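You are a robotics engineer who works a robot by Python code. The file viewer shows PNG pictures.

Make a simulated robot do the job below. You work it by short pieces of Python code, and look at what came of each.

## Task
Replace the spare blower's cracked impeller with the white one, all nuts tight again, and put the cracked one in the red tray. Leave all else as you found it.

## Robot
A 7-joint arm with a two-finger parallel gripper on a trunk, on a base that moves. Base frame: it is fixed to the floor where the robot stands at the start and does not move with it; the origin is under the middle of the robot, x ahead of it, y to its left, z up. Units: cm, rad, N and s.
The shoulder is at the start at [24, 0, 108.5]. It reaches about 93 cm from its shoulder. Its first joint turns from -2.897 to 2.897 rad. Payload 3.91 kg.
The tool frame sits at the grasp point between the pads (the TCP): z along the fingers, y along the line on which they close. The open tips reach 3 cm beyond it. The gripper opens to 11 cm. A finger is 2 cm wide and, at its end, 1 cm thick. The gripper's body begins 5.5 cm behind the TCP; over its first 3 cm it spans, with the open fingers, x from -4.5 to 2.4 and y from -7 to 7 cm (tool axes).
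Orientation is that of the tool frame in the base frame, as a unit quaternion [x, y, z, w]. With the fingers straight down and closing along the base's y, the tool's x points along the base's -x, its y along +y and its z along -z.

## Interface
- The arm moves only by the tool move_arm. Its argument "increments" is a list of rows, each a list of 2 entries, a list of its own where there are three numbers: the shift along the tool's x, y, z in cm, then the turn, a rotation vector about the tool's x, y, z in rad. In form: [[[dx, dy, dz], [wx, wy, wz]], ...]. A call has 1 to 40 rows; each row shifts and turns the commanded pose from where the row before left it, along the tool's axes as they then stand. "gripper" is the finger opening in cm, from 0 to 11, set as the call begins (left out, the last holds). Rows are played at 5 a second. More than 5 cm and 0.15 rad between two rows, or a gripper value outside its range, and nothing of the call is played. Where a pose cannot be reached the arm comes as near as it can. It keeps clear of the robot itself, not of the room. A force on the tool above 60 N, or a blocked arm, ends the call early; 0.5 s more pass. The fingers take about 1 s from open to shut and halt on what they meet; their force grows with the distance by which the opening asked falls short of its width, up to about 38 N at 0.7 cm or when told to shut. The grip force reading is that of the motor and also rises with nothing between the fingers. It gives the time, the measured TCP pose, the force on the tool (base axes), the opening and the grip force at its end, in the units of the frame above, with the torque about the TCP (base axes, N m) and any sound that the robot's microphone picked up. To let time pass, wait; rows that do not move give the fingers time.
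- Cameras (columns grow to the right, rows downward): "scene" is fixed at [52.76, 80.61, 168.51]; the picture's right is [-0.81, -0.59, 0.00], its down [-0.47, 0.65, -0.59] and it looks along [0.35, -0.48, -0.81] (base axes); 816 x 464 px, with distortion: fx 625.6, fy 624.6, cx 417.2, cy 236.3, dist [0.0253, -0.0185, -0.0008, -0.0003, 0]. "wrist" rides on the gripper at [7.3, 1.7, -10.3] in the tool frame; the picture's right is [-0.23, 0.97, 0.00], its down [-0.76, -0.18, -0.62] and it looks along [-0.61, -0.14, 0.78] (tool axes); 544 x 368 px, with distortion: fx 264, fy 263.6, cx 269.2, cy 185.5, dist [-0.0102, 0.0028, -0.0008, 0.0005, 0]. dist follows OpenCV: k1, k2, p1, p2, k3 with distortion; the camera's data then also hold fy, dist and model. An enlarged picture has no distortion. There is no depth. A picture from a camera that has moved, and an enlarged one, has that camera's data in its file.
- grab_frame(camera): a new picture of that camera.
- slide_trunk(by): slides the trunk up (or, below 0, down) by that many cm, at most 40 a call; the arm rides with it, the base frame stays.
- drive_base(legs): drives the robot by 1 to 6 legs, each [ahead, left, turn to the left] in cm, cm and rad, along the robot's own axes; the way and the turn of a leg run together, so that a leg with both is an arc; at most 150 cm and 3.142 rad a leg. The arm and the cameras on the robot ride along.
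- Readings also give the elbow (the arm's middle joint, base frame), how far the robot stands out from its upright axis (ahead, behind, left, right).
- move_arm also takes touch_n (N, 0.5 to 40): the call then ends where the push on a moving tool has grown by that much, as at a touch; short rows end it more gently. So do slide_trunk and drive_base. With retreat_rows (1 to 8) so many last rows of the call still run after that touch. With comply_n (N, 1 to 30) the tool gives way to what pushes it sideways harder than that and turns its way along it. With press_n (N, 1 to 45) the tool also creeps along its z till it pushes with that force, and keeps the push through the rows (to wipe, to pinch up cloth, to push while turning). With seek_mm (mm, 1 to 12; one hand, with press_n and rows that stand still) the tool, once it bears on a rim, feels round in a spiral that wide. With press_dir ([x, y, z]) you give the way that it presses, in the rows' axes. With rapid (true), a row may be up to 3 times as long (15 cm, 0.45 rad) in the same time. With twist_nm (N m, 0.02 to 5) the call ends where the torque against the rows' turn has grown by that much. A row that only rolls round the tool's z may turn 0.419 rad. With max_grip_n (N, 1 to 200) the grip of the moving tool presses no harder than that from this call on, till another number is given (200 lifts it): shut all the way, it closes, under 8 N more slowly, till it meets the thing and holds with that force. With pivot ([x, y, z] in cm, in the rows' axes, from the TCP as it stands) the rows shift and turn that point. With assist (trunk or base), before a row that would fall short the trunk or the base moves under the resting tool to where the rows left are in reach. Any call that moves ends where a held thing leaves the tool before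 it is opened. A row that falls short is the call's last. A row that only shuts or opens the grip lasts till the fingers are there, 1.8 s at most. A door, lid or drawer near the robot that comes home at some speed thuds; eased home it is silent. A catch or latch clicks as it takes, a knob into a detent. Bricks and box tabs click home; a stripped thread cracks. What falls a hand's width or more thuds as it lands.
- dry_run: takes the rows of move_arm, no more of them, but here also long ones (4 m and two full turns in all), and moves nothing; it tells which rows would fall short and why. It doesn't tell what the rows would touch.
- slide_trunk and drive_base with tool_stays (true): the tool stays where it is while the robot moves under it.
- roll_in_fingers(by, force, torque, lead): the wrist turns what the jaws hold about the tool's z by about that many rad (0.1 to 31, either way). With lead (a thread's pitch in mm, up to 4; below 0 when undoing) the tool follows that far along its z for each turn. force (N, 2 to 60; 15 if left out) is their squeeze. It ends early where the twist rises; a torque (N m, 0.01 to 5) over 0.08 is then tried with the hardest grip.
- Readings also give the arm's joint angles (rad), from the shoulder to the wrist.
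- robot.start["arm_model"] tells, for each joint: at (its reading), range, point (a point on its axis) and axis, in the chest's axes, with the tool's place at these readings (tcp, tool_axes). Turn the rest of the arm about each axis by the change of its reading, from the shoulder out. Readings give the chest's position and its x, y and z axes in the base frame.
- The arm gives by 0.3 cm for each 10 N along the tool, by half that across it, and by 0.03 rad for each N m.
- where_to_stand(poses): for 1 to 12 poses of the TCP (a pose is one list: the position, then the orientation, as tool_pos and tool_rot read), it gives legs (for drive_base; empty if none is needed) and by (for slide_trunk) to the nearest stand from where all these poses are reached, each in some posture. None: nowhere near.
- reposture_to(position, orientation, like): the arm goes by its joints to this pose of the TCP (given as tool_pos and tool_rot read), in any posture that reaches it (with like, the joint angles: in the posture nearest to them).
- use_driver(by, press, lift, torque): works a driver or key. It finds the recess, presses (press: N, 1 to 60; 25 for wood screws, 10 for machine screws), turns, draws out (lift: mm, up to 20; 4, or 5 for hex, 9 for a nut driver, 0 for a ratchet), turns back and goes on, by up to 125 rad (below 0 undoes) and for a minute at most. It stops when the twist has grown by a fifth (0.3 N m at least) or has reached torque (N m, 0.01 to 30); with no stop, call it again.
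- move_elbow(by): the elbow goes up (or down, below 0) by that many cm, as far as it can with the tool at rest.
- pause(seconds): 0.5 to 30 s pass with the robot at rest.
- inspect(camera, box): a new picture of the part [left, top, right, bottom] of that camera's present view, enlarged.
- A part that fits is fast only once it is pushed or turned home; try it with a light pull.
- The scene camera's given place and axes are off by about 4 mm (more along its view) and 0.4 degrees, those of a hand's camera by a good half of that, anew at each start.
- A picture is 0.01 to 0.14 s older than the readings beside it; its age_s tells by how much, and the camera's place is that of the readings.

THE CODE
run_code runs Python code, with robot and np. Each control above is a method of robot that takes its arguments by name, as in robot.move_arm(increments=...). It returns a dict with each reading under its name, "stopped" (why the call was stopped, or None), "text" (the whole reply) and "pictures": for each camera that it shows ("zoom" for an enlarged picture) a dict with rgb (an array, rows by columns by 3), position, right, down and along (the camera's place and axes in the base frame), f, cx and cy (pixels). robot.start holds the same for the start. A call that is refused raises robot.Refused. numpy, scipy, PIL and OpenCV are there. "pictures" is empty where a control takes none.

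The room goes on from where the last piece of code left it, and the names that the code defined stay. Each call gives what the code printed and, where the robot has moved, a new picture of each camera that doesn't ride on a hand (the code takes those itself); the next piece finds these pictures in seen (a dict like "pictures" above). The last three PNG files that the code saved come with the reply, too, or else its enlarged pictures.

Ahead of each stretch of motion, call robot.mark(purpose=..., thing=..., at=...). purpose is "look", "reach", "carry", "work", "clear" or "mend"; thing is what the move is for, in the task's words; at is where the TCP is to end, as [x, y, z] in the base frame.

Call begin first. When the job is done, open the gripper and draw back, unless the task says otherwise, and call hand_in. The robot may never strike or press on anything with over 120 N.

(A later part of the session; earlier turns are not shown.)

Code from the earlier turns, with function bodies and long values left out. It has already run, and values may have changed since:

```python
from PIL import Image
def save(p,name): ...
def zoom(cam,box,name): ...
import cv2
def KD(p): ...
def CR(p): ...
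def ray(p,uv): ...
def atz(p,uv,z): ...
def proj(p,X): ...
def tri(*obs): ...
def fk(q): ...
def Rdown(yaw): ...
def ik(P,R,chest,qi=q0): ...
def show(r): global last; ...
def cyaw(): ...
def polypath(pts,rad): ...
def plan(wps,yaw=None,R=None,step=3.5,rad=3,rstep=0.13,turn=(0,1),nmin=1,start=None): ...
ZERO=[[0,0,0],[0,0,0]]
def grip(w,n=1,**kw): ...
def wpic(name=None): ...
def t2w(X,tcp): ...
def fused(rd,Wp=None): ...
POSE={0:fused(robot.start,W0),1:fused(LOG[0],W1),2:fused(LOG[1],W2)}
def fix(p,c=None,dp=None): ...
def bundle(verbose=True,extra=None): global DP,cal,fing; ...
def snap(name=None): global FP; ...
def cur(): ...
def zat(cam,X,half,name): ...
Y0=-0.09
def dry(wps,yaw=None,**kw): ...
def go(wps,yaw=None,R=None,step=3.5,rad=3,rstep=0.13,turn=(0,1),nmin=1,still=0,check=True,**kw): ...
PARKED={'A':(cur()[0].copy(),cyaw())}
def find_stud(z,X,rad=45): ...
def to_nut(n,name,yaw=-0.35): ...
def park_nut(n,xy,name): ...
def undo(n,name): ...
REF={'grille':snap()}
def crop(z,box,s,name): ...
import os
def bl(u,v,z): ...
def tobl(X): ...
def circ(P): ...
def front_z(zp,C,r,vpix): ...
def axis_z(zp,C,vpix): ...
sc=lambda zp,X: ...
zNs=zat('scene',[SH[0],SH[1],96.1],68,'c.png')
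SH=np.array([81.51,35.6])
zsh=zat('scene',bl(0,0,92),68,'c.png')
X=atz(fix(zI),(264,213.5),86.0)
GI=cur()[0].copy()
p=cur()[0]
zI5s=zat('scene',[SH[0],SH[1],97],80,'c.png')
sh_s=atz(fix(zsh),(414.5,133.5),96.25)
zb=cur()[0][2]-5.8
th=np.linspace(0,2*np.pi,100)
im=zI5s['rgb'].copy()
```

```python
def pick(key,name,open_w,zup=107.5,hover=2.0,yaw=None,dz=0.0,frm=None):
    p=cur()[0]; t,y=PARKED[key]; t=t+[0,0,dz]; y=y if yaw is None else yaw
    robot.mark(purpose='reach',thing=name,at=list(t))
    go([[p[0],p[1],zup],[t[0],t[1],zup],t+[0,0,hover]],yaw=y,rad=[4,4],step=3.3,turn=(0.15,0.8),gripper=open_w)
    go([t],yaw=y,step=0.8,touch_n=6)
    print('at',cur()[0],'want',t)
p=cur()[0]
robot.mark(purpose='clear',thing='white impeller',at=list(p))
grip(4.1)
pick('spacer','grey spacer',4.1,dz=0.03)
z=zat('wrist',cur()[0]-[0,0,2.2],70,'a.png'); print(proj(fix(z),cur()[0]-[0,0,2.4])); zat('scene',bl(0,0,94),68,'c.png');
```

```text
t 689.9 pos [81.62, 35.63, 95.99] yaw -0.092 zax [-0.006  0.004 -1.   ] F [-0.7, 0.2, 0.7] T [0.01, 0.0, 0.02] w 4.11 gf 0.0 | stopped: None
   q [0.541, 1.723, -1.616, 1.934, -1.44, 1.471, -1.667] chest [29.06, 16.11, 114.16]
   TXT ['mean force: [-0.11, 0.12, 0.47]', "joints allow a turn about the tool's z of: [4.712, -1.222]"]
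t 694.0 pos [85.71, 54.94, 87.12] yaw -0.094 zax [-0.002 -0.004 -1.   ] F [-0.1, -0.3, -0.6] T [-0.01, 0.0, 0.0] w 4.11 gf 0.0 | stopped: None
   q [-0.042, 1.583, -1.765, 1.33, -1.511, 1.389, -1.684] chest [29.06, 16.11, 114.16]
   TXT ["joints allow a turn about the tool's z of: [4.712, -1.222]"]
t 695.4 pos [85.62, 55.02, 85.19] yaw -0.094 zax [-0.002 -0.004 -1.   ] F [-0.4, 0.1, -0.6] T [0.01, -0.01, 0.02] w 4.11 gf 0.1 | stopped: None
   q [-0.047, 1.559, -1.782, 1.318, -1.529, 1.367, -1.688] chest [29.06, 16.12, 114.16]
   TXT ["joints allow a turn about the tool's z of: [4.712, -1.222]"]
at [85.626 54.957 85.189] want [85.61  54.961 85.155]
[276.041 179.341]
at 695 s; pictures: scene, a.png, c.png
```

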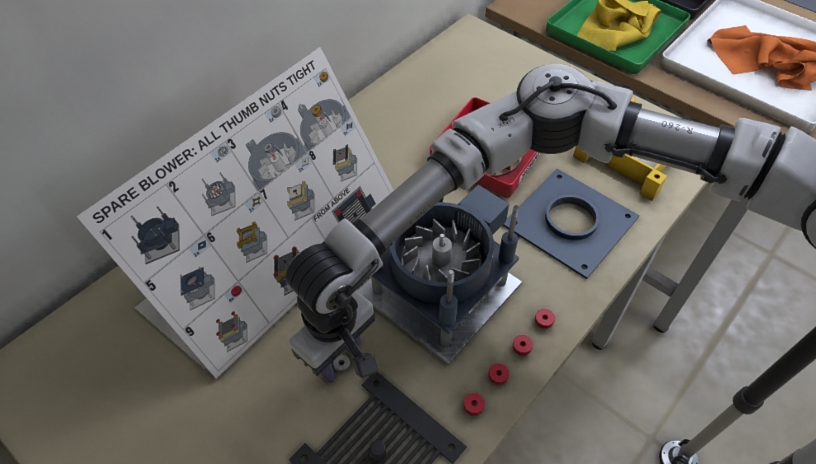

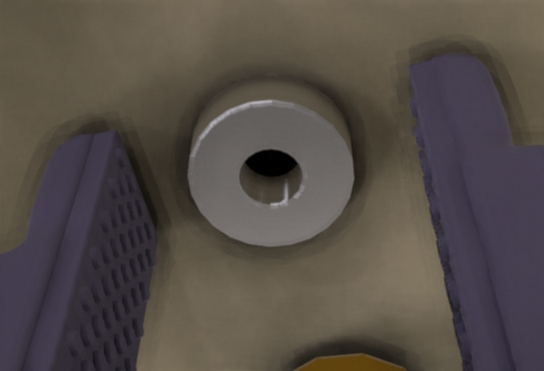

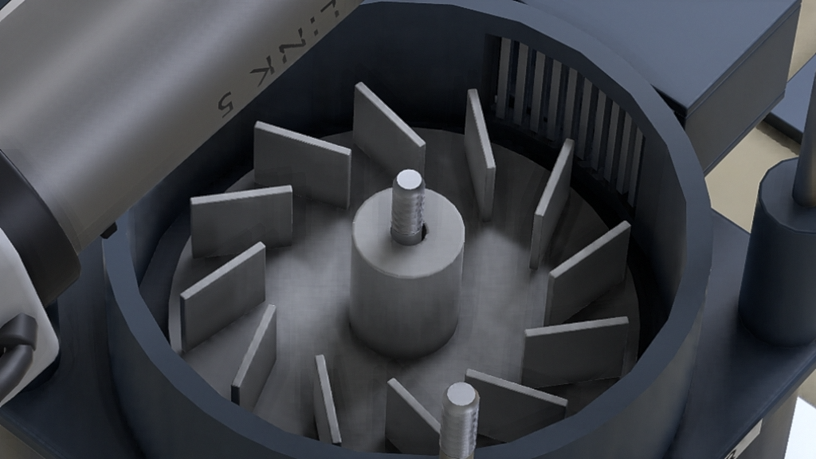

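```python
r=grip(0)
p=cur()[0]
robot.mark(purpose='carry',thing='grey spacer',at=[SH[0],SH[1],97.35])
go([[p[0],p[1],107.5],[SH[0],SH[1],107.5],[SH[0],SH[1],100.6]],yaw=Y0,rad=[4,3.5],step=3.0)
print(cur()[0])
zq=zat('wrist',cur()[0]-[0,0,3],70,'a.png'); zat('scene',[SH[0],SH[1],95],68,'c.png')
print(proj(fix(zq),cur()[0]-[0,0,2.4]),proj(fix(zq),np.r_[SH,94.15]))
zo=REF['spacer_up']; print(proj(fix(zo),POSE[zo['k']][0]-[0,0,2.4]),proj(fix(zo),np.r_[SH,94.15]))
```

```text
t 696.1 pos [85.61, 54.99, 85.22] yaw -0.094 zax [ 0.002 -0.002 -1.   ] F [-0.3, 0.3, -0.8] T [-0.04, 0.03, 0.02] w 2.27 gf 37.5 | stopped: None
   q [-0.044, 1.56, -1.782, 1.325, -1.532, 1.363, -1.684] chest [29.06, 16.12, 114.16]
   TXT ['mean force: [0.13, 0.09, -0.14]', "joints allow a turn about the tool's z of: [4.712, -1.222]"]
t 700.1 pos [81.37, 35.68, 100.79] yaw -0.094 zax [-0.    -0.002 -1.   ] F [0.6, 0.1, 0.2] T [-0.01, 0.0, -0.02] w 2.27 gf 38.2 | stopped: None
   q [0.545, 1.775, -1.529, 1.922, -1.367, 1.538, -1.672] chest [29.07, 16.12, 114.16]
   TXT ["joints allow a turn about the tool's z of: [4.712, -1.222]"]
[ 81.38   35.586 100.713]
[275.416 208.325] [279.865  93.614]
[275.173 208.673] [271.556  93.194]
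at 700 s; pictures: scene, a.png, c.png
```

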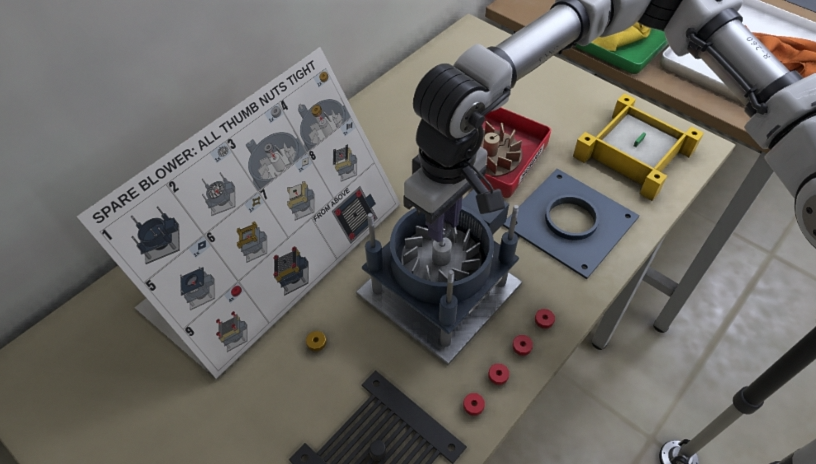

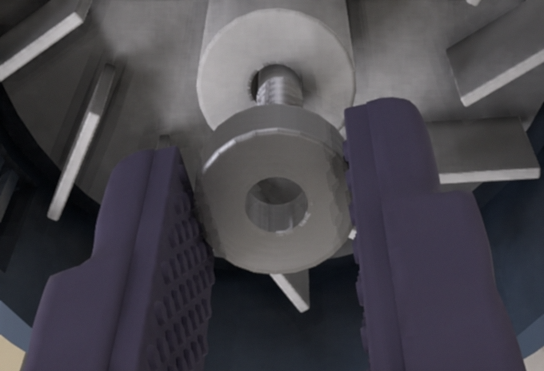

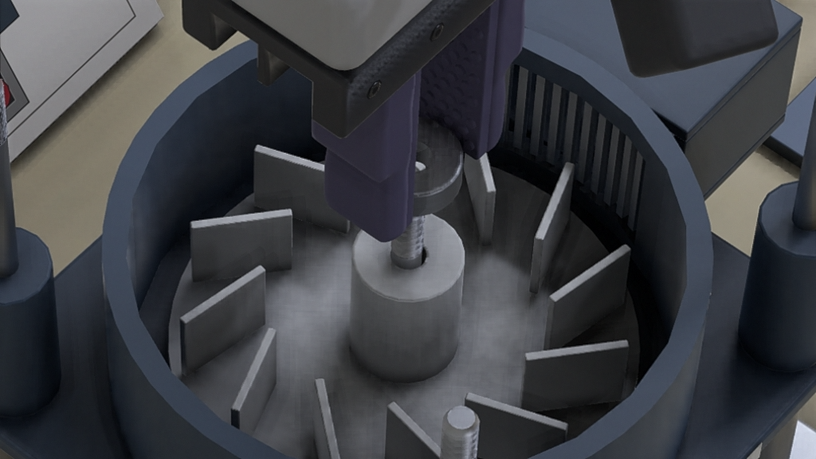

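```python
r=go([[81.53,35.61,100.1],[81.53,35.61,96.8]],yaw=Y0,step=0.35,rad=0.3,touch_n=4)
print(cur()[0])
zat('wrist',[SH[0],SH[1],95],70,'a.png'); zat('scene',[SH[0],SH[1],95],68,'c.png');
```

```text
t 701.9 pos [81.52, 35.69, 99.64] yaw -0.094 zax [ 0.002 -0.002 -1.   ] F [-0.2, -0.1, 0.2] T [0.01, 0.02, 0.0] w 2.27 gf 37.7 | stopped: stopped in row 7: the force on the tool changed by as much as was asked; the commanded pose now lies on the row's line, as far along as the tool got
   q [0.539, 1.763, -1.55, 1.918, -1.386, 1.525, -1.674] chest [29.05, 16.11, 114.15]
   TXT ["joints allow a turn about the tool's z of: [4.712, -1.222]", "stopped in row 7: the force on the tool changed by as much as was asked; the commanded pose now lies on the row's line, as far along as the tool got"]
[81.596 35.627 99.635]
at 702 s; pictures: scene, a.png, c.png
```

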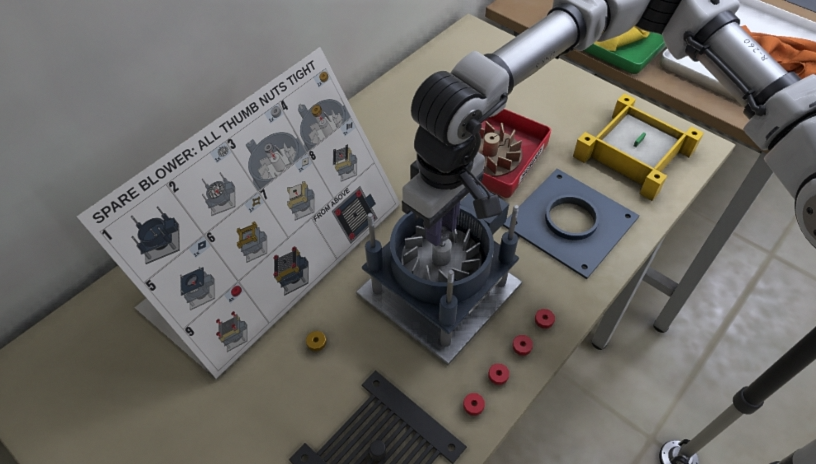

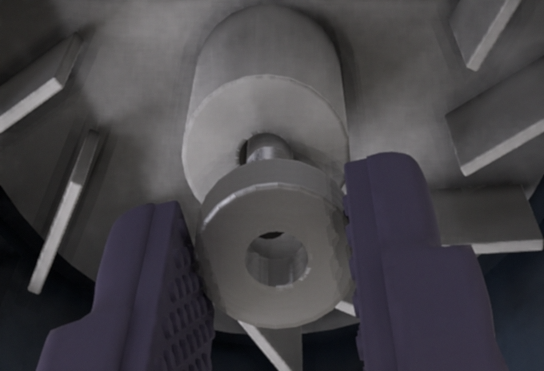

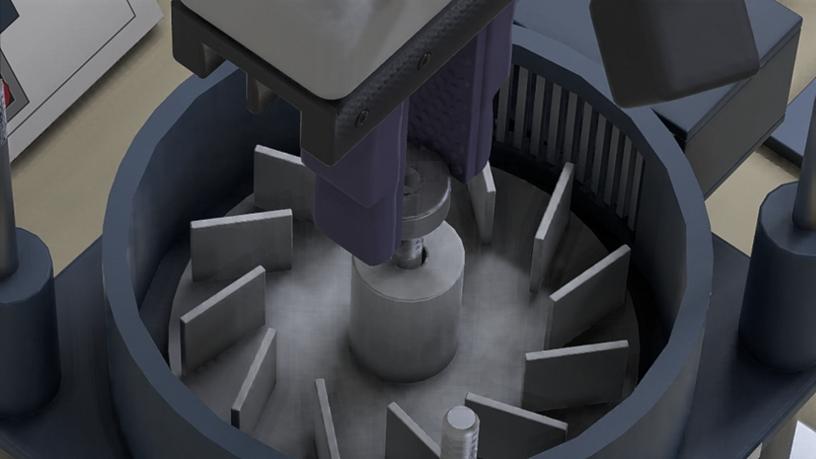

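```python
zq=zat('wrist',[SH[0],SH[1],95],70,'t0.png'); zqs=zat('scene',[SH[0],SH[1],95],68,'t1.png')
P=cur()[0]
def ring(im,f,c,r,z,col,n=48):
    th=np.linspace(0,2*np.pi,n,endpoint=False)
    for q in proj(f,np.c_[c[0]+r*np.cos(th),c[1]+r*np.sin(th),np.full(n,z)]):
        cv2.circle(im,(int(round((q[0]+.5)*3)),int(round((q[1]+.5)*3))),2,col,-1)
def big(z): return cv2.resize(z['rgb'],None,fx=3,fy=3,interpolation=cv2.INTER_CUBIC)
hole=atz(fix(zq),(278,259),P[2]-2.45); print('hole',hole)
im=big(zq); ring(im,fix(zq),hole,1.2,hole[2],(255,0,0)); ring(im,fix(zq),hole,0.45,hole[2],(255,0,0),24); ring(im,fix(zq),SH,0.4,94.15,(0,255,0),24); ring(im,fix(zq),SH,0.27,96.3,(0,255,255),16)
Image.fromarray(im[250:1050,450:1250]).save('a.png')
im=big(zqs); ring(im,fix(zqs),hole,1.2,hole[2],(255,0,0)); ring(im,fix(zqs),SH,0.4,94.15,(0,255,0),24)
Image.fromarray(im[350:950,900:1500]).save('b.png')
os.remove('t0.png');os.remove('t1.png')
```

```text
hole [81.579 35.672 97.185]
at 702 s; pictures: a.png, b.png
```

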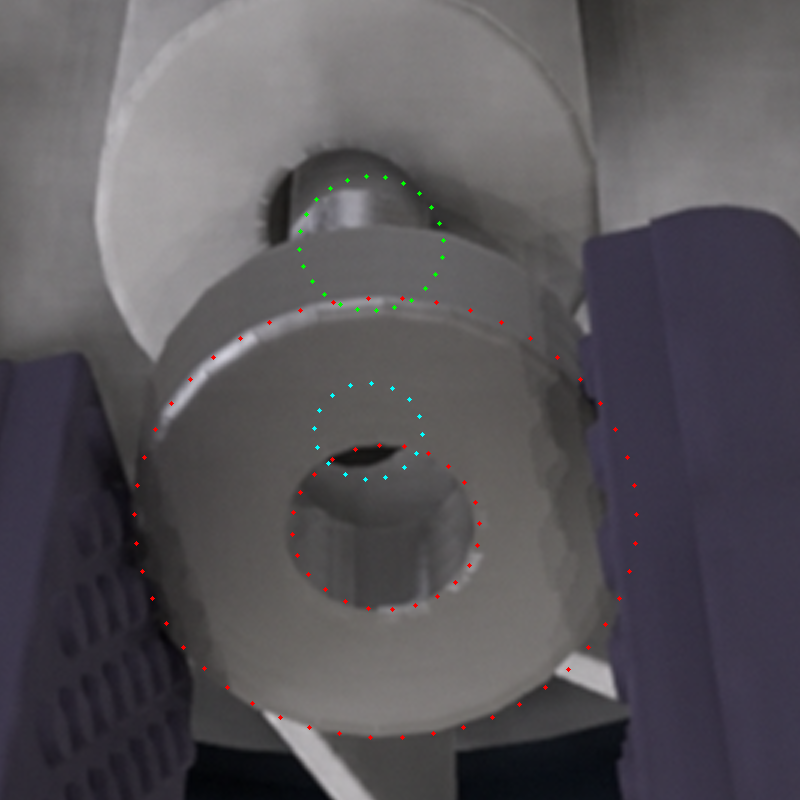

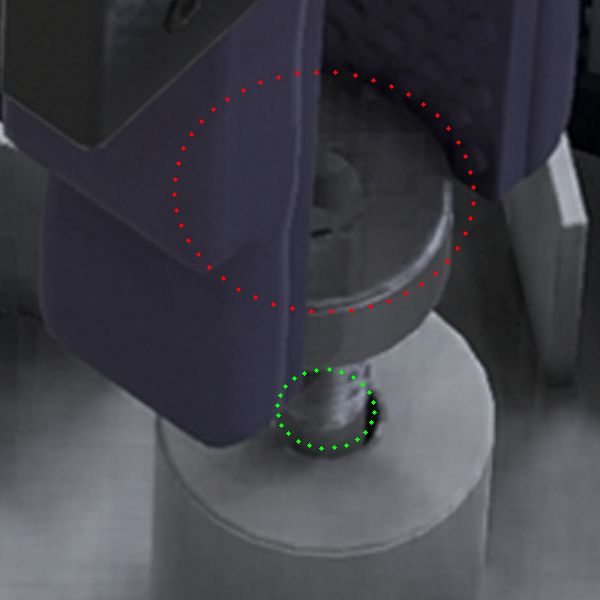

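```python
def rel(ds,step=0.35,still=0,**kw):
    R=cur()[1]; rows=[]
    for d in np.atleast_2d(np.array(ds,float)):
        n=max(1,int(np.ceil(np.linalg.norm(d)/step-1e-6)))
        rows+=[[(R.T@d/n).round(4).tolist(),[0,0,0]]]*n
    return show(robot.move_arm(increments=rows+[ZERO]*still,**kw))
r=rel([[-0.2,-0.13,0.08],[0,0,-2.9]],step=0.3,touch_n=5)
print(cur()[0])
zat('wrist',[SH[0],SH[1],95],70,'a.png'); zat('scene',[SH[0],SH[1],95],68,'c.png');
```

```text
t 704.7 pos [81.58, 35.53, 97.4] yaw -0.094 zax [ 0.002 -0.002 -1.   ] F [0.6, 0.9, 0.7] T [0.03, 0.03, 0.0] w 2.27 gf 38.2 | stopped: stopped in row 11: the force on the tool changed by as much as was asked; the commanded pose now lies on the row's line, as far along as the tool got
   q [0.541, 1.737, -1.587, 1.934, -1.424, 1.496, -1.665] chest [29.05, 16.12, 114.15]
   TXT ["joints allow a turn about the tool's z of: [4.712, -1.222]", "stopped in row 11: the force on the tool changed by as much as was asked; the commanded pose now lies on the row's line, as far along as the tool got"]
[81.478 35.471 97.37 ]
at 705 s; pictures: scene, a.png, c.png
```

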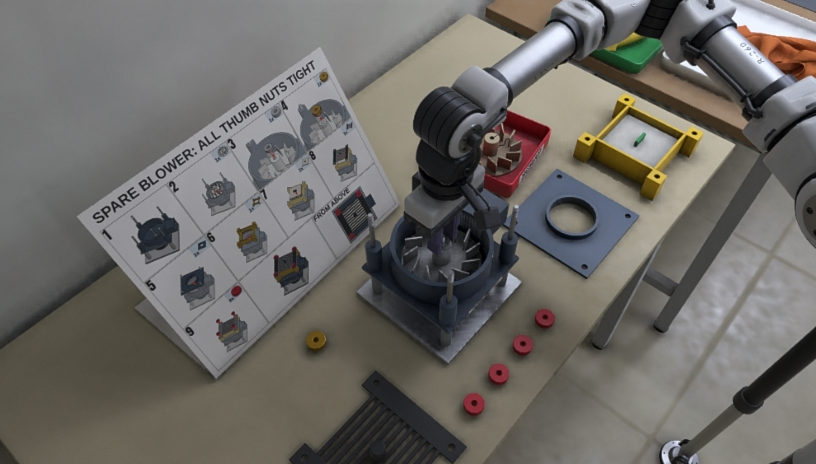

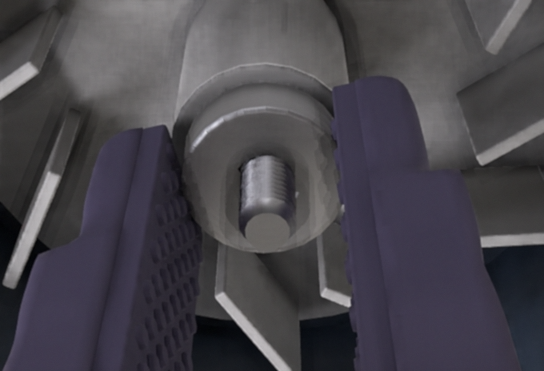

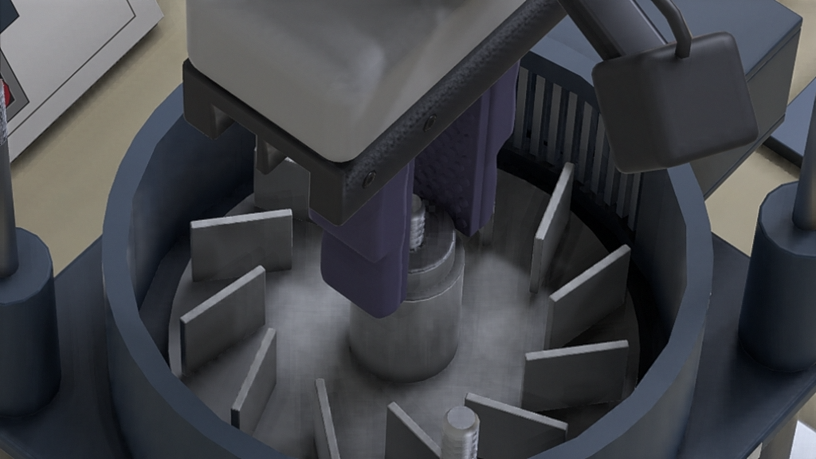

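```python
p=cur()[0]
robot.mark(purpose='clear',thing='grey spacer',at=list(p))
grip(4.5)
pick('brass','brass thumb nut',4.5,dz=0.0)
z=zat('wrist',cur()[0]-[0,0,2.2],70,'a.png'); print(proj(fix(z),cur()[0]-[0,0,2.1])); zsp2=zat('scene',bl(0,0,94),68,'c.png');
```

```text
t 705.4 pos [81.52, 35.39, 97.41] yaw -0.094 zax [ 0.002 -0.002 -1.   ] F [-0.2, 1.1, 0.6] T [0.05, -0.01, 0.0] w 4.47 gf 0.1 | stopped: None
   q [0.545, 1.737, -1.587, 1.932, -1.424, 1.497, -1.667] chest [29.06, 16.12, 114.16]
   TXT ['mean force: [-0.2, 0.65, 0.08]', "joints allow a turn about the tool's z of: [4.712, -1.222]"]
t 709.4 pos [90.86, 54.64, 87.28] yaw -0.084 zax [-0.004 -0.002 -1.   ] F [-0.6, -0.8, -0.5] T [0.0, -0.03, 0.0] w 4.47 gf 0.0 | stopped: None
   q [-0.087, 1.559, -1.738, 1.114, -1.504, 1.419, -1.861] chest [29.07, 16.12, 114.16]
   TXT ["joints allow a turn about the tool's z of: [4.887, -1.047]"]
t 710.7 pos [91.08, 54.43, 85.08] yaw -0.094 zax [ 0.004  0.004 -1.   ] F [0.5, -0.5, 0.8] T [0.02, 0.01, 0.05] w 4.47 gf 0.1 | stopped: None
   q [-0.087, 1.531, -1.756, 1.105, -1.525, 1.382, -1.855] chest [29.07, 16.13, 114.16]
   TXT ["joints allow a turn about the tool's z of: [4.887, -1.047]"]
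at [91.088 54.416 85.124] want [91.003 54.44  85.213]
[274.602 189.856]
at 711 s; pictures: scene, a.png, c.png
```

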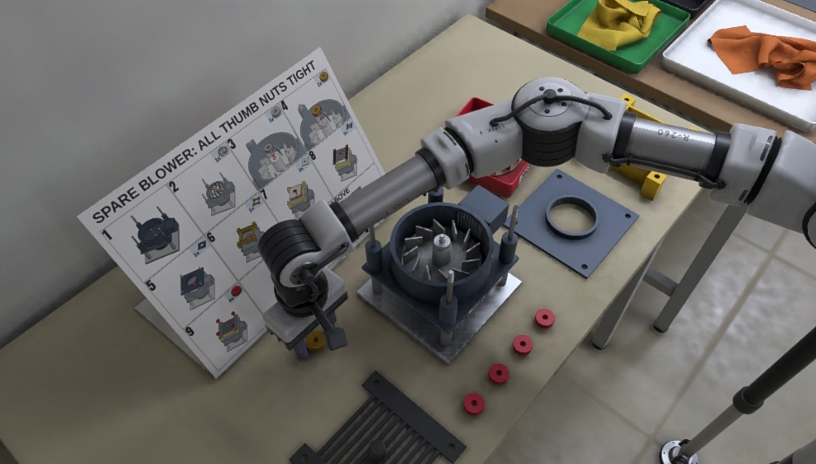

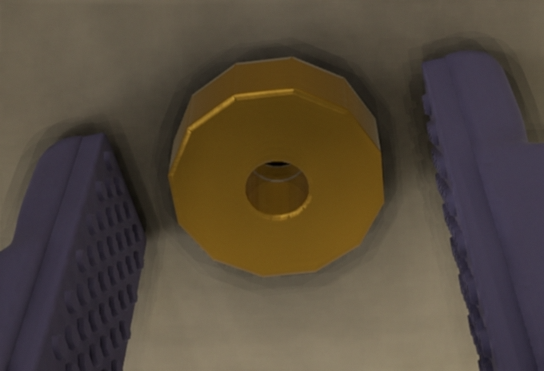

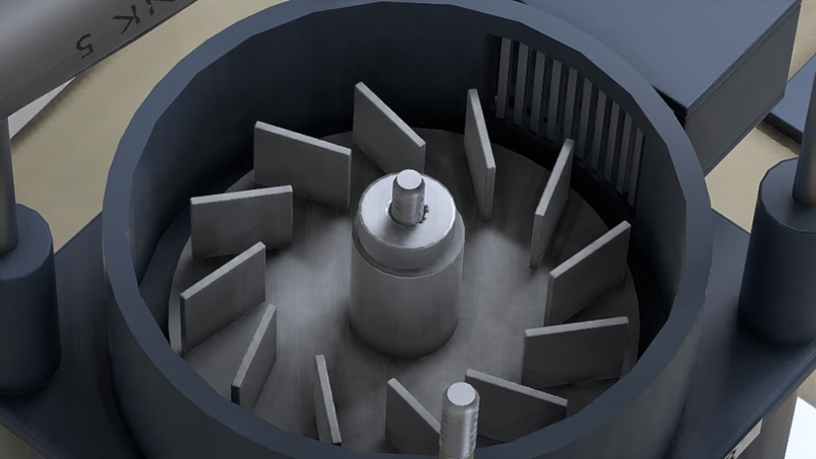

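```python
r=grip(0)
p=cur()[0]; GZ=p[2]-81.97
robot.mark(purpose='carry',thing='brass thumb nut',at=[SH[0],SH[1],98.65])
SH=np.array([81.49,35.57])
go([[p[0],p[1],107.5],[SH[0],SH[1],107.5],[SH[0],SH[1],101.5]],yaw=Y0,rad=[4,3.5],step=3.0)
print(cur()[0],GZ)
zq=zat('wrist',cur()[0]-[0,0,4],70,'t0.png'); zqs=zat('scene',[SH[0],SH[1],96],68,'t1.png')
P=cur()[0]
im=big(zq); ring(im,fix(zq),P,1.5,P[2]-GZ+1.1,(255,0,0)); ring(im,fix(zq),P,0.43,P[2]-GZ+1.1,(255,0,0),24); ring(im,fix(zq),SH,0.4,94.92,(0,255,0),24); ring(im,fix(zq),SH,1.2,94.92,(0,255,0))
Image.fromarray(im[0:1110,400:1250]).save('a.png')
im=big(zqs); ring(im,fix(zqs),P,1.5,P[2]-GZ,(255,0,0)); ring(im,fix(zqs),SH,0.4,94.92,(0,255,0),24); ring(im,fix(zqs),SH,1.2,94.92,(0,255,0))
Image.fromarray(im[250:1000,850:1600]).save('b.png')
os.remove('t0.png');os.remove('t1.png')
```

```text
t 712.1 pos [91.07, 54.41, 85.08] yaw -0.094 zax [ 0.004  0.004 -1.   ] F [-0.3, -0.3, 0.1] T [0.0, -0.02, -0.01] w 2.84 gf 37.6 | stopped: None
   q [-0.087, 1.531, -1.756, 1.105, -1.525, 1.382, -1.855] chest [29.06, 16.12, 114.16]
   TXT ['mean force: [-0.12, -0.09, 0.13]', "joints allow a turn about the tool's z of: [4.887, -1.047]"]
t 716.4 pos [81.43, 35.6, 101.62] yaw -0.092 zax [-0.002 -0.002 -1.   ] F [0.4, 0.3, -1.1] T [-0.03, -0.03, -0.01] w 2.84 gf 38.0 | stopped: None
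   q [0.543, 1.778, -1.51, 1.911, -1.353, 1.559, -1.677] chest [29.07, 16.12, 114.16]
   TXT ["joints allow a turn about the tool's z of: [4.712, -1.222]"]
[ 81.463  35.607 101.514] 3.1539643619268816
at 716 s; pictures: scene, a.png, b.png
```

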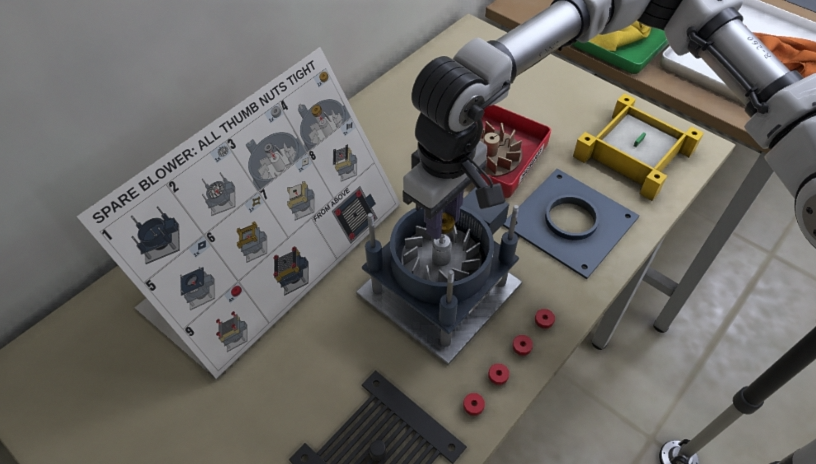

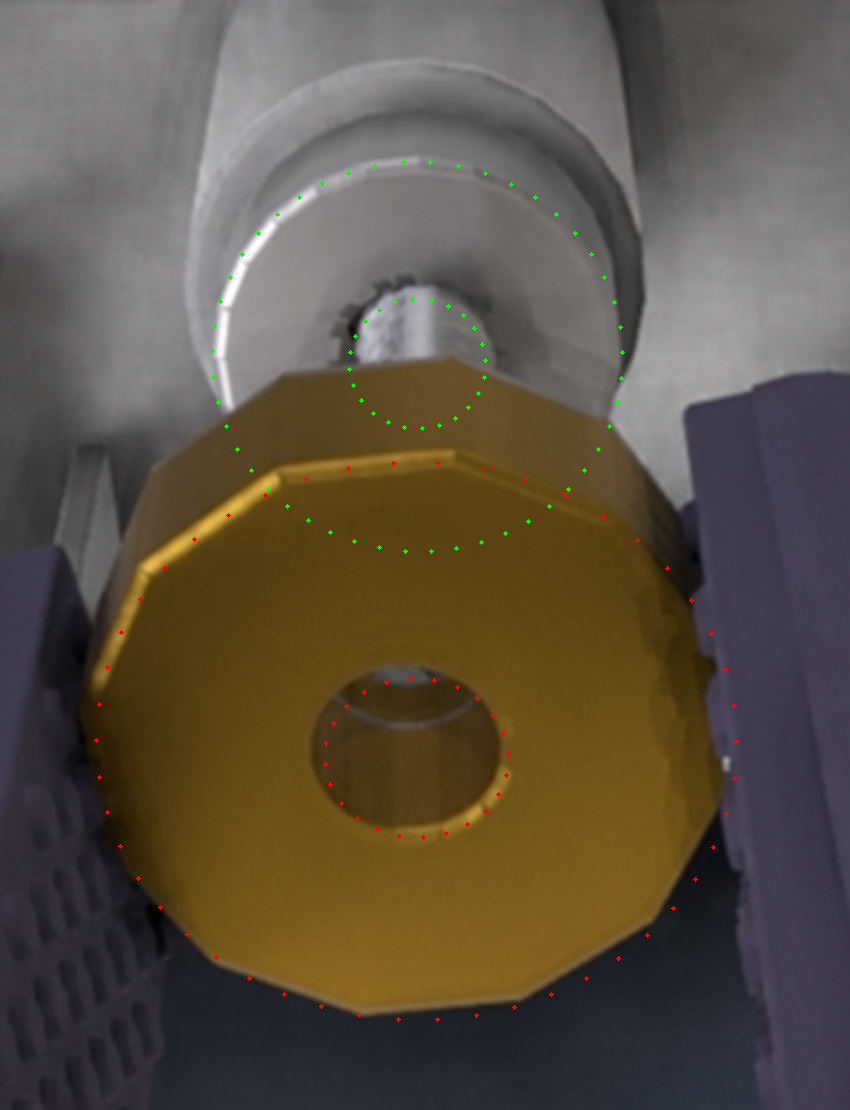

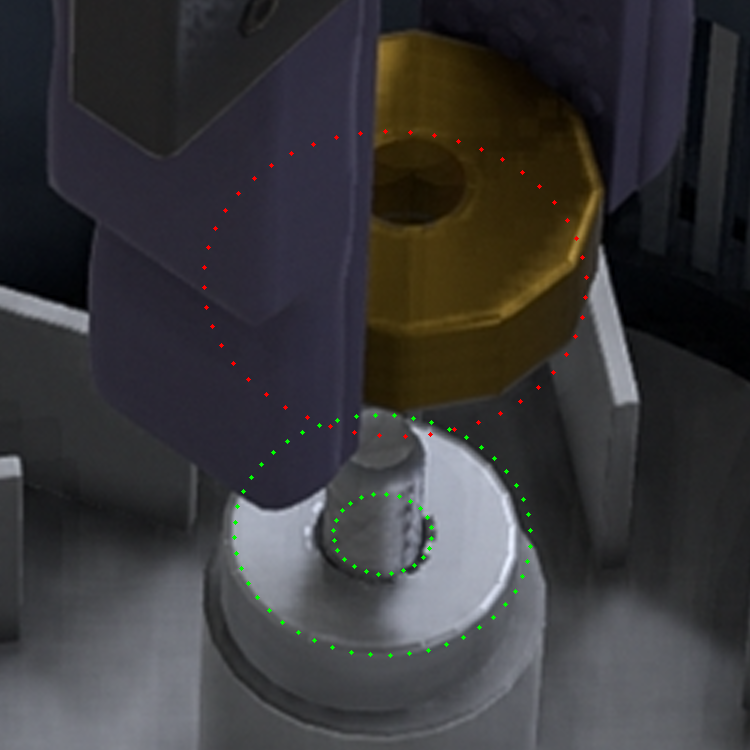

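```python
r=rel([[0.05,0.07,-1.2],[0,0,-2.3]],step=0.3,touch_n=4)
print(cur()[0])
zat('wrist',[SH[0],SH[1],96.3],70,'a.png'); zat('scene',[SH[0],SH[1],96],68,'c.png');
```

```text
t 718.9 pos [81.63, 35.95, 99.61] yaw -0.092 zax [-0.002  0.    -1.   ] F [0.5, -0.4, 0.2] T [0.01, 0.01, -0.02] w 2.84 gf 37.8 | stopped: stopped in row 10: the force on the tool changed by as much as was asked; the commanded pose now lies on the row's line, as far along as the tool got
   q [0.536, 1.754, -1.546, 1.916, -1.388, 1.532, -1.67] chest [29.05, 16.11, 114.15]
   TXT ["joints allow a turn about the tool's z of: [4.712, -1.222]", "stopped in row 10: the force on the tool changed by as much as was asked; the commanded pose now lies on the row's line, as far along as the tool got"]
[81.58  35.817 99.478]
at 719 s; pictures: scene, a.png, c.png
```

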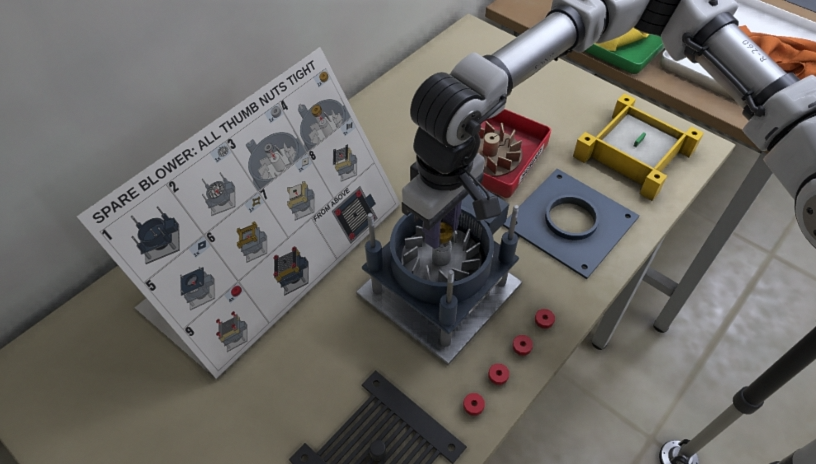

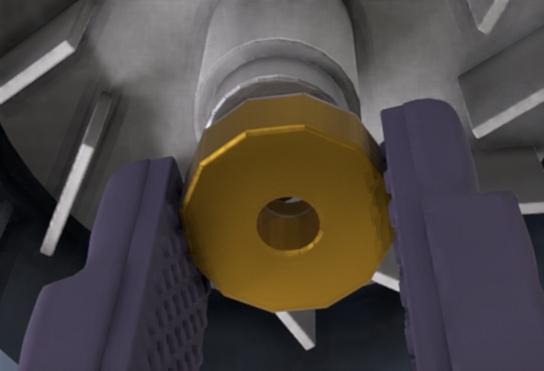

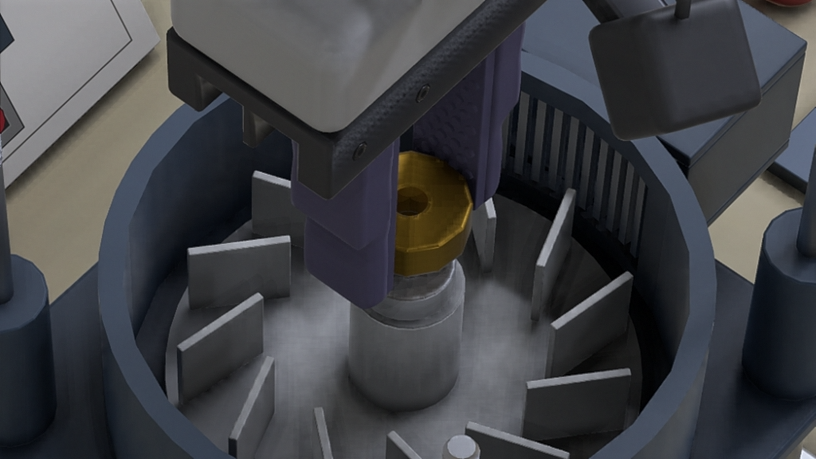

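```python
r=rel([[-0.06,-0.17,0.05]],step=0.3)
r=show(robot.move_arm(increments=[ZERO]*5,press_n=5,seek_mm=3))
print(cur()[0])
zat('wrist',[SH[0],SH[1],96.3],70,'a.png'); zat('scene',[SH[0],SH[1],96],68,'c.png');
```

```text
t 719.4 pos [81.58, 35.53, 99.44] yaw -0.092 zax [-0.002  0.    -1.   ] F [-0.4, -0.1, 0.0] T [-0.01, 0.04, 0.03] w 2.84 gf 38.2 | stopped: None
   q [0.539, 1.754, -1.546, 1.918, -1.388, 1.532, -1.67] chest [29.06, 16.11, 114.16]
   TXT ["joints allow a turn about the tool's z of: [4.712, -1.222]"]
t 727.3 pos [81.59, 35.58, 98.55] yaw -0.082 zax [-0.002 -0.004 -1.   ] F [0.9, -1.5, 0.5] T [-0.05, -0.06, 0.02] w 2.83 gf 37.6 | stopped: stopped in row 5: it sank and bears again, or is held from two sides; the commanded pose is now the measured one
   q [0.538, 1.744, -1.564, 1.92, -1.405, 1.522, -1.681] chest [29.06, 16.11, 114.15]
   TXT ['mean force: [1.09, -0.96, 3.17]', "joints allow a turn about the tool's z of: [4.712, -1.222]", 'the tool went since the first touch: [0.01, 0.01, -0.01]', 'stopped in row 5: it sank and bears again, or is held from two sides; the commanded pose is now the measured one']
[81.621 35.583 98.502]
at 727 s; pictures: scene, a.png, c.png
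```

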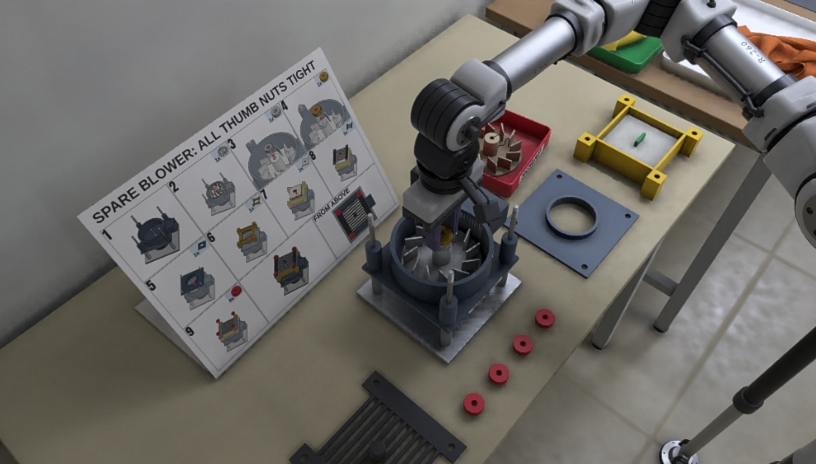

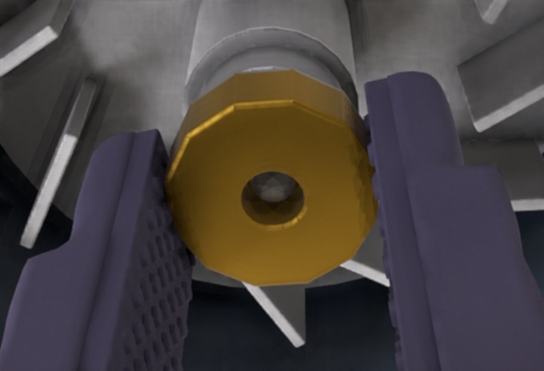

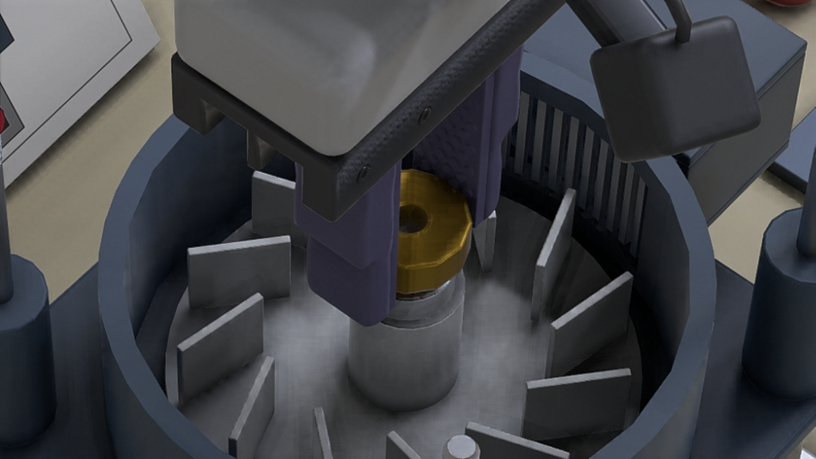

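```python
robot.mark(purpose='work',thing='brass thumb nut on the impeller shaft',at=[SH[0],SH[1],98.1])
r=show(robot.roll_in_fingers(by=31,force=15,torque=0.45,lead=1.25))
print(cur()[0])
zat('wrist',[SH[0],SH[1],96.3],70,'a.png'); zb1=zat('scene',[SH[0],SH[1],96.1],68,'c.png');
```

```text
t 789.3 pos [81.45, 35.56, 98.3] yaw 1.835 zax [-0.003 -0.    -1.   ] F [0.1, 0.3, -0.2] T [-0.01, 0.0, 0.01] w 4.49 gf 0.1 | stopped: None
   q [0.466, 2.157, -1.899, 1.925, -1.07, 1.112, 2.548] chest [29.06, 16.12, 114.16]
   TXT ['mean force: [-0.02, -0.13, 0.02]', 'fingers rolled: 20.071', 'strokes: 7']
[81.482 35.574 98.181]
at 789 s; pictures: scene, a.png, c.png
```

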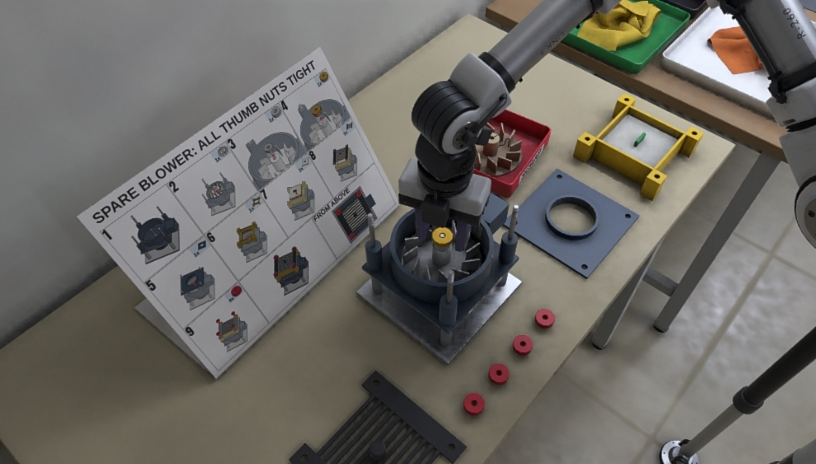

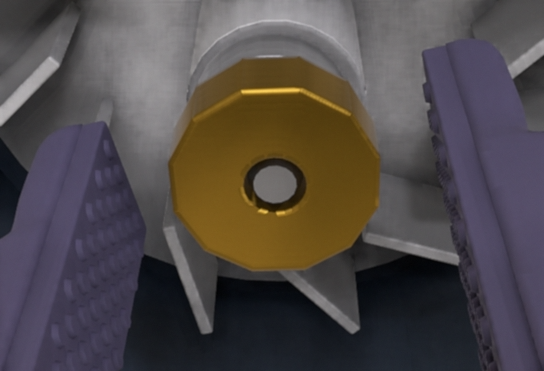

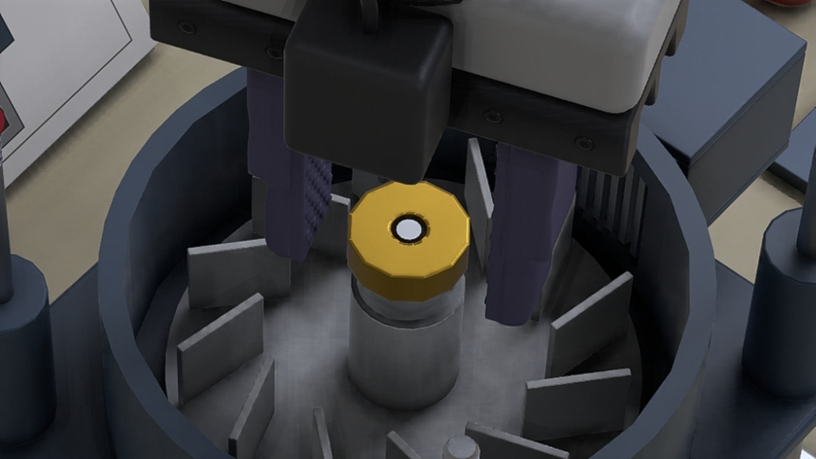

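```python
r=show(robot.roll_in_fingers(by=9,force=15,torque=0.45,lead=1.25))
print(cur()[0],last['elbow'])
zat('wrist',[SH[0],SH[1],96.3],70,'a.png'); zb2=zat('scene',[SH[0],SH[1],96.1],68,'c.png');
```

```text
t 830.0 pos [81.55, 35.68, 97.94] yaw 2.259 zax [-0.002  0.005 -1.   ] F [-0.9, 0.7, -0.3] T [0.02, -0.03, -0.02] w 4.45 gf 0.0 | stopped: None
   q [0.48, 2.128, -1.876, 1.93, -1.105, 1.126, 2.136] chest [29.06, 16.12, 114.2]
   TXT ['mean force: [-0.02, 0.21, 0.04]', 'fingers rolled: 9.006', 'strokes: 4']
[81.587 35.58  97.911] [68.44, 4.79, 132.52]
at 830 s; pictures: scene, a.png, c.png
```

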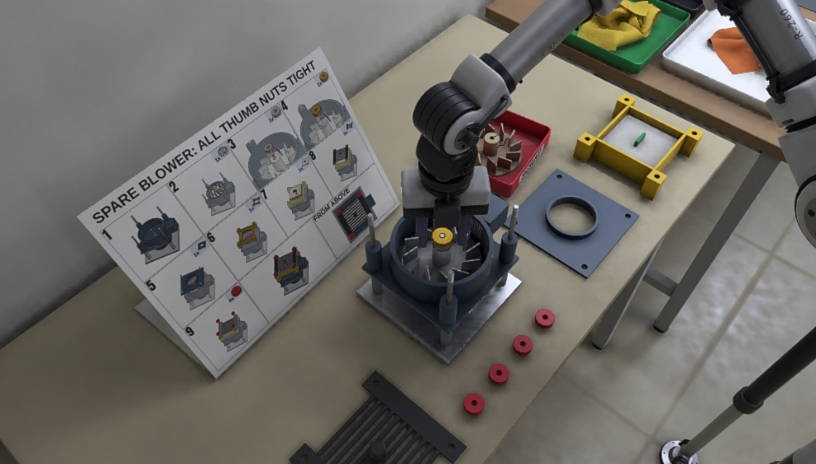

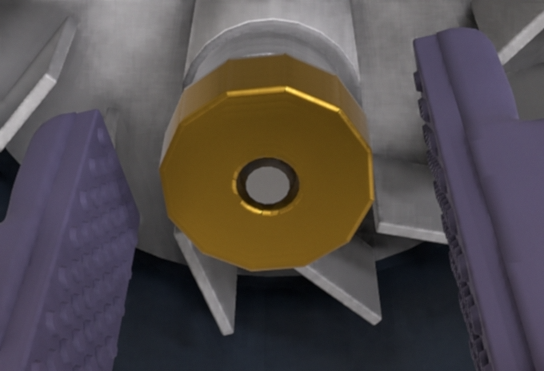

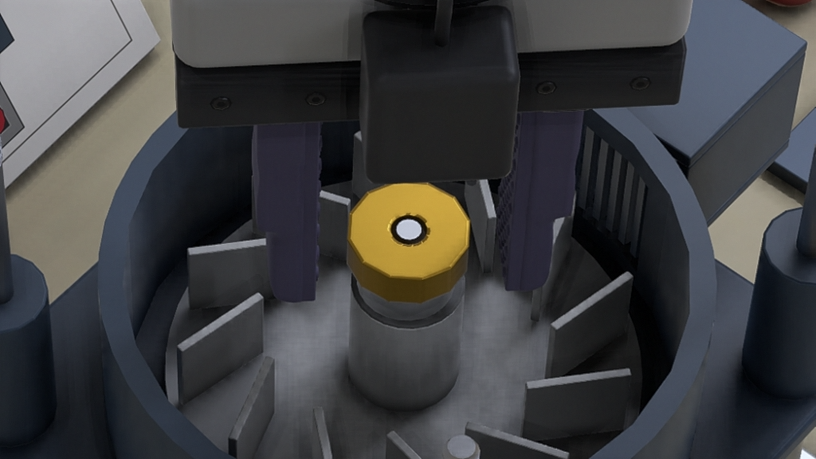

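```python
def nut_phase(zp,C,ztop,r_in=1.1,r_out=1.9,color='brass'):
    """vertex direction (mod 30 deg) of a nut's top face from its far outline"""
    f=fix(zp); im=zp['rgb'].astype(np.float32)
    m=(im[...,0]-im[...,2]) if color=='brass' else (im[...,0]-im[...,1])
    m=cv2.GaussianBlur(m,(0,0),0.7)
    d=f['position'][:2]-C[:2]; a0=np.arctan2(-d[1],-d[0])
    th=a0+np.radians(np.linspace(-60,60,121)); rr=np.linspace(r_in,r_out,161); R_=[]
    for t in th:
        uv=proj(f,np.c_[C[0]+rr*np.cos(t),C[1]+rr*np.sin(t),np.full(len(rr),ztop)]).astype(np.float32)
        v=cv2.remap(m,uv[None,:,0],uv[None,:,1],cv2.INTER_LINEAR)[0]
        R_.append(rr[np.argmin(np.gradient(v))])
    R_=np.array(R_); A_=np.c_[np.ones(len(th)),np.cos(th),np.sin(th),np.cos(12*th),np.sin(12*th)]
    s=np.linalg.lstsq(A_,R_,rcond=None)[0]
    return np.degrees(np.arctan2(s[4],s[3])/12)%30, np.hypot(s[3],s[4])
zq=zat('wrist',[SH[0],SH[1],96.1],70,'a.png')
ph=nut_phase(zq,np.r_[cur()[0][:2],0],96.05); print(ph,np.degrees(cyaw())%30)
print(nut_phase(zb1,np.r_[SH,0],96.1),nut_phase(zb2,np.r_[SH,0],96.1),nut_phase(zNs,np.r_[SH,0],96.1))
```

```text
(np.float64(16.879254280296557), np.float64(0.01713296619023673)) 9.49736172857726
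(np.float64(21.327203008644), np.float64(0.03376707662462039)) (np.float64(20.038773692203243), np.float64(0.01491694984482612)) (np.float64(27.272102384657625), np.float64(0.018401871828935466))
at 830 s; pictures: a.png
```

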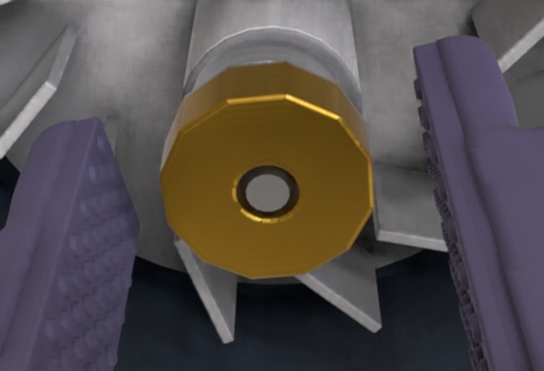

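```python
robot.mark(purpose='work',thing='brass thumb nut on the impeller shaft',at=[SH[0],SH[1],98.1])
go([[81.51,35.57,98.1]],yaw=np.radians(183),gripper=3.8)
grip(0)
y0=cyaw()
r=show(robot.move_arm(increments=[[[0,0,0],[0,0,0.04]]]*25,twist_nm=0.4))
print('turned',(y0-cyaw())%(2*np.pi))
zq=zat('wrist',[SH[0],SH[1],96.1],70,'a.png'); print(nut_phase(zq,np.r_[cur()[0][:2],0],96.05),np.degrees(cyaw())%30)
zb3=zat('scene',[SH[0],SH[1],96.1],68,'c.png');
```

```text
t 832.3 pos [81.48, 35.6, 98.21] yaw -3.090 zax [-0.002  0.002 -1.   ] F [0.1, 0.3, -0.2] T [-0.01, 0.03, 0.01] w 3.83 gf 0.0 | stopped: None
   q [0.539, 1.836, -1.637, 1.93, -1.342, 1.417, 1.309] chest [29.06, 16.12, 114.17]
   TXT ["joints allow a turn about the tool's z of: [1.745, -4.189]"]
t 833.0 pos [81.47, 35.64, 98.2] yaw -3.088 zax [-0.002  0.002 -1.   ] F [0.2, 1.7, 0.5] T [0.1, 0.05, -0.01] w 2.81 gf 38.2 | stopped: None
   q [0.539, 1.836, -1.637, 1.93, -1.342, 1.417, 1.309] chest [29.06, 16.13, 114.17]
   TXT ['mean force: [-0.04, 0.36, 0.07]', "joints allow a turn about the tool's z of: [1.745, -4.189]"]
t 834.9 pos [81.44, 35.64, 98.24] yaw 2.993 zax [ 0.     0.004 -1.   ] F [-0.1, 2.8, 0.3] T [-0.1, 0.0, -0.2] w 2.67 gf 38.0 | stopped: stopped in row 6: the torque grew by the amount asked; the commanded pose is now the measured one
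   q [0.539, 1.854, -1.648, 1.934, -1.332, 1.396, 1.511] chest [29.06, 16.12, 114.17]
   TXT ["joints allow a turn about the tool's z of: [1.571, -4.538]", 'stopped in row 6: the torque grew by the amount asked; the commanded pose is now the measured one']
turned 0.20274609409830546
(np.float64(13.04857986387197), np.float64(0.021457879001633134)) 21.519796526231147
at 835 s; pictures: scene, a.png, c.png
```

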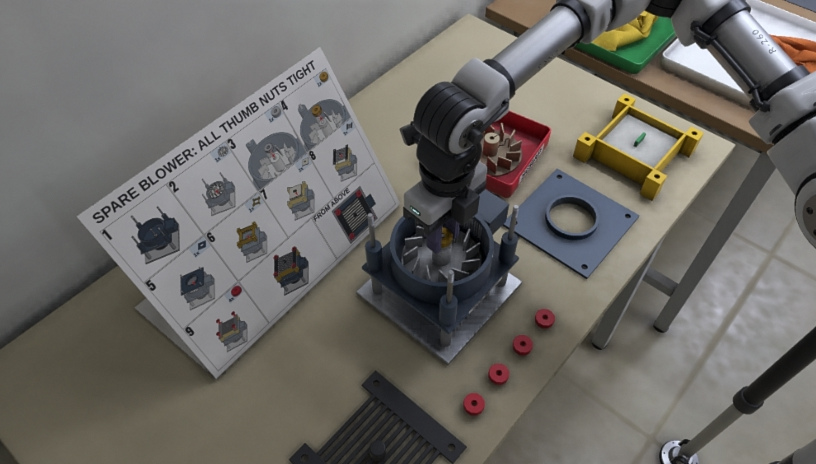

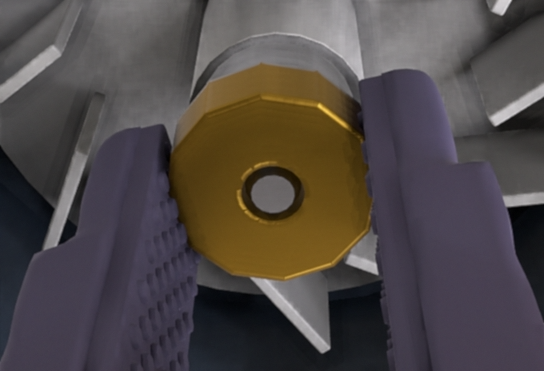

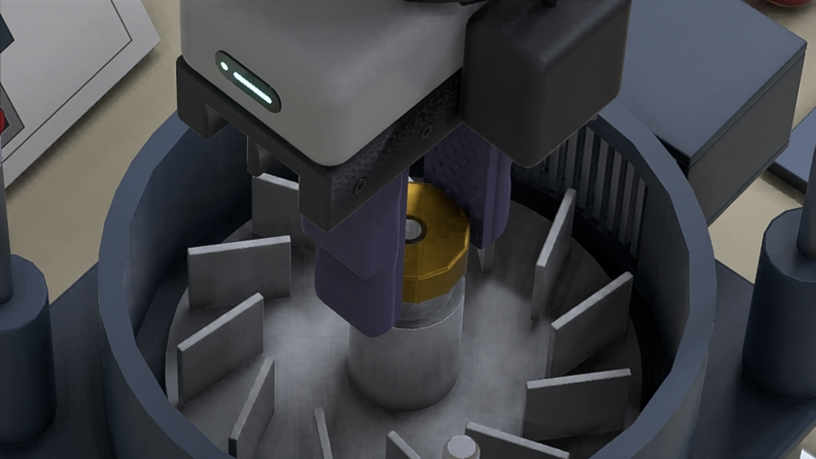

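```python
def vang(zp,hole,vs,zt_=96.05):
    f=fix(zp); c=atz(f,hole,zt_); V=np.array([atz(f,v,zt_) for v in vs])-c
    return (np.degrees(np.arctan2(V[:,1],V[:,0]))%30).round(1),np.linalg.norm(V,axis=1).round(2)
print(vang(zq,(273,194),[(214,108),(262,96),(322,102),(360,137),(332,267),(287,279),(232,273)]))
ims=[]
for zz in (zNs,zb1,zb2,zb3):
    u,v=proj(fix(zz),np.r_[SH,96.2]); u,v=int(round(u)),int(round(v))
    ims.append(cv2.resize(zz['rgb'][v-70:v+110,u-75:u+75],None,fx=2.7,fy=2.7,interpolation=cv2.INTER_CUBIC))
Image.fromarray(np.hstack(ims)).save('a.png')
```

```text
(array([ 8.7, 13.3, 13. , 15.1, 13. , 15.9, 13.6]), array([1.54, 1.5 , 1.56, 1.49, 1.53, 1.49, 1.5 ]))
at 835 s; pictures: a.png
```

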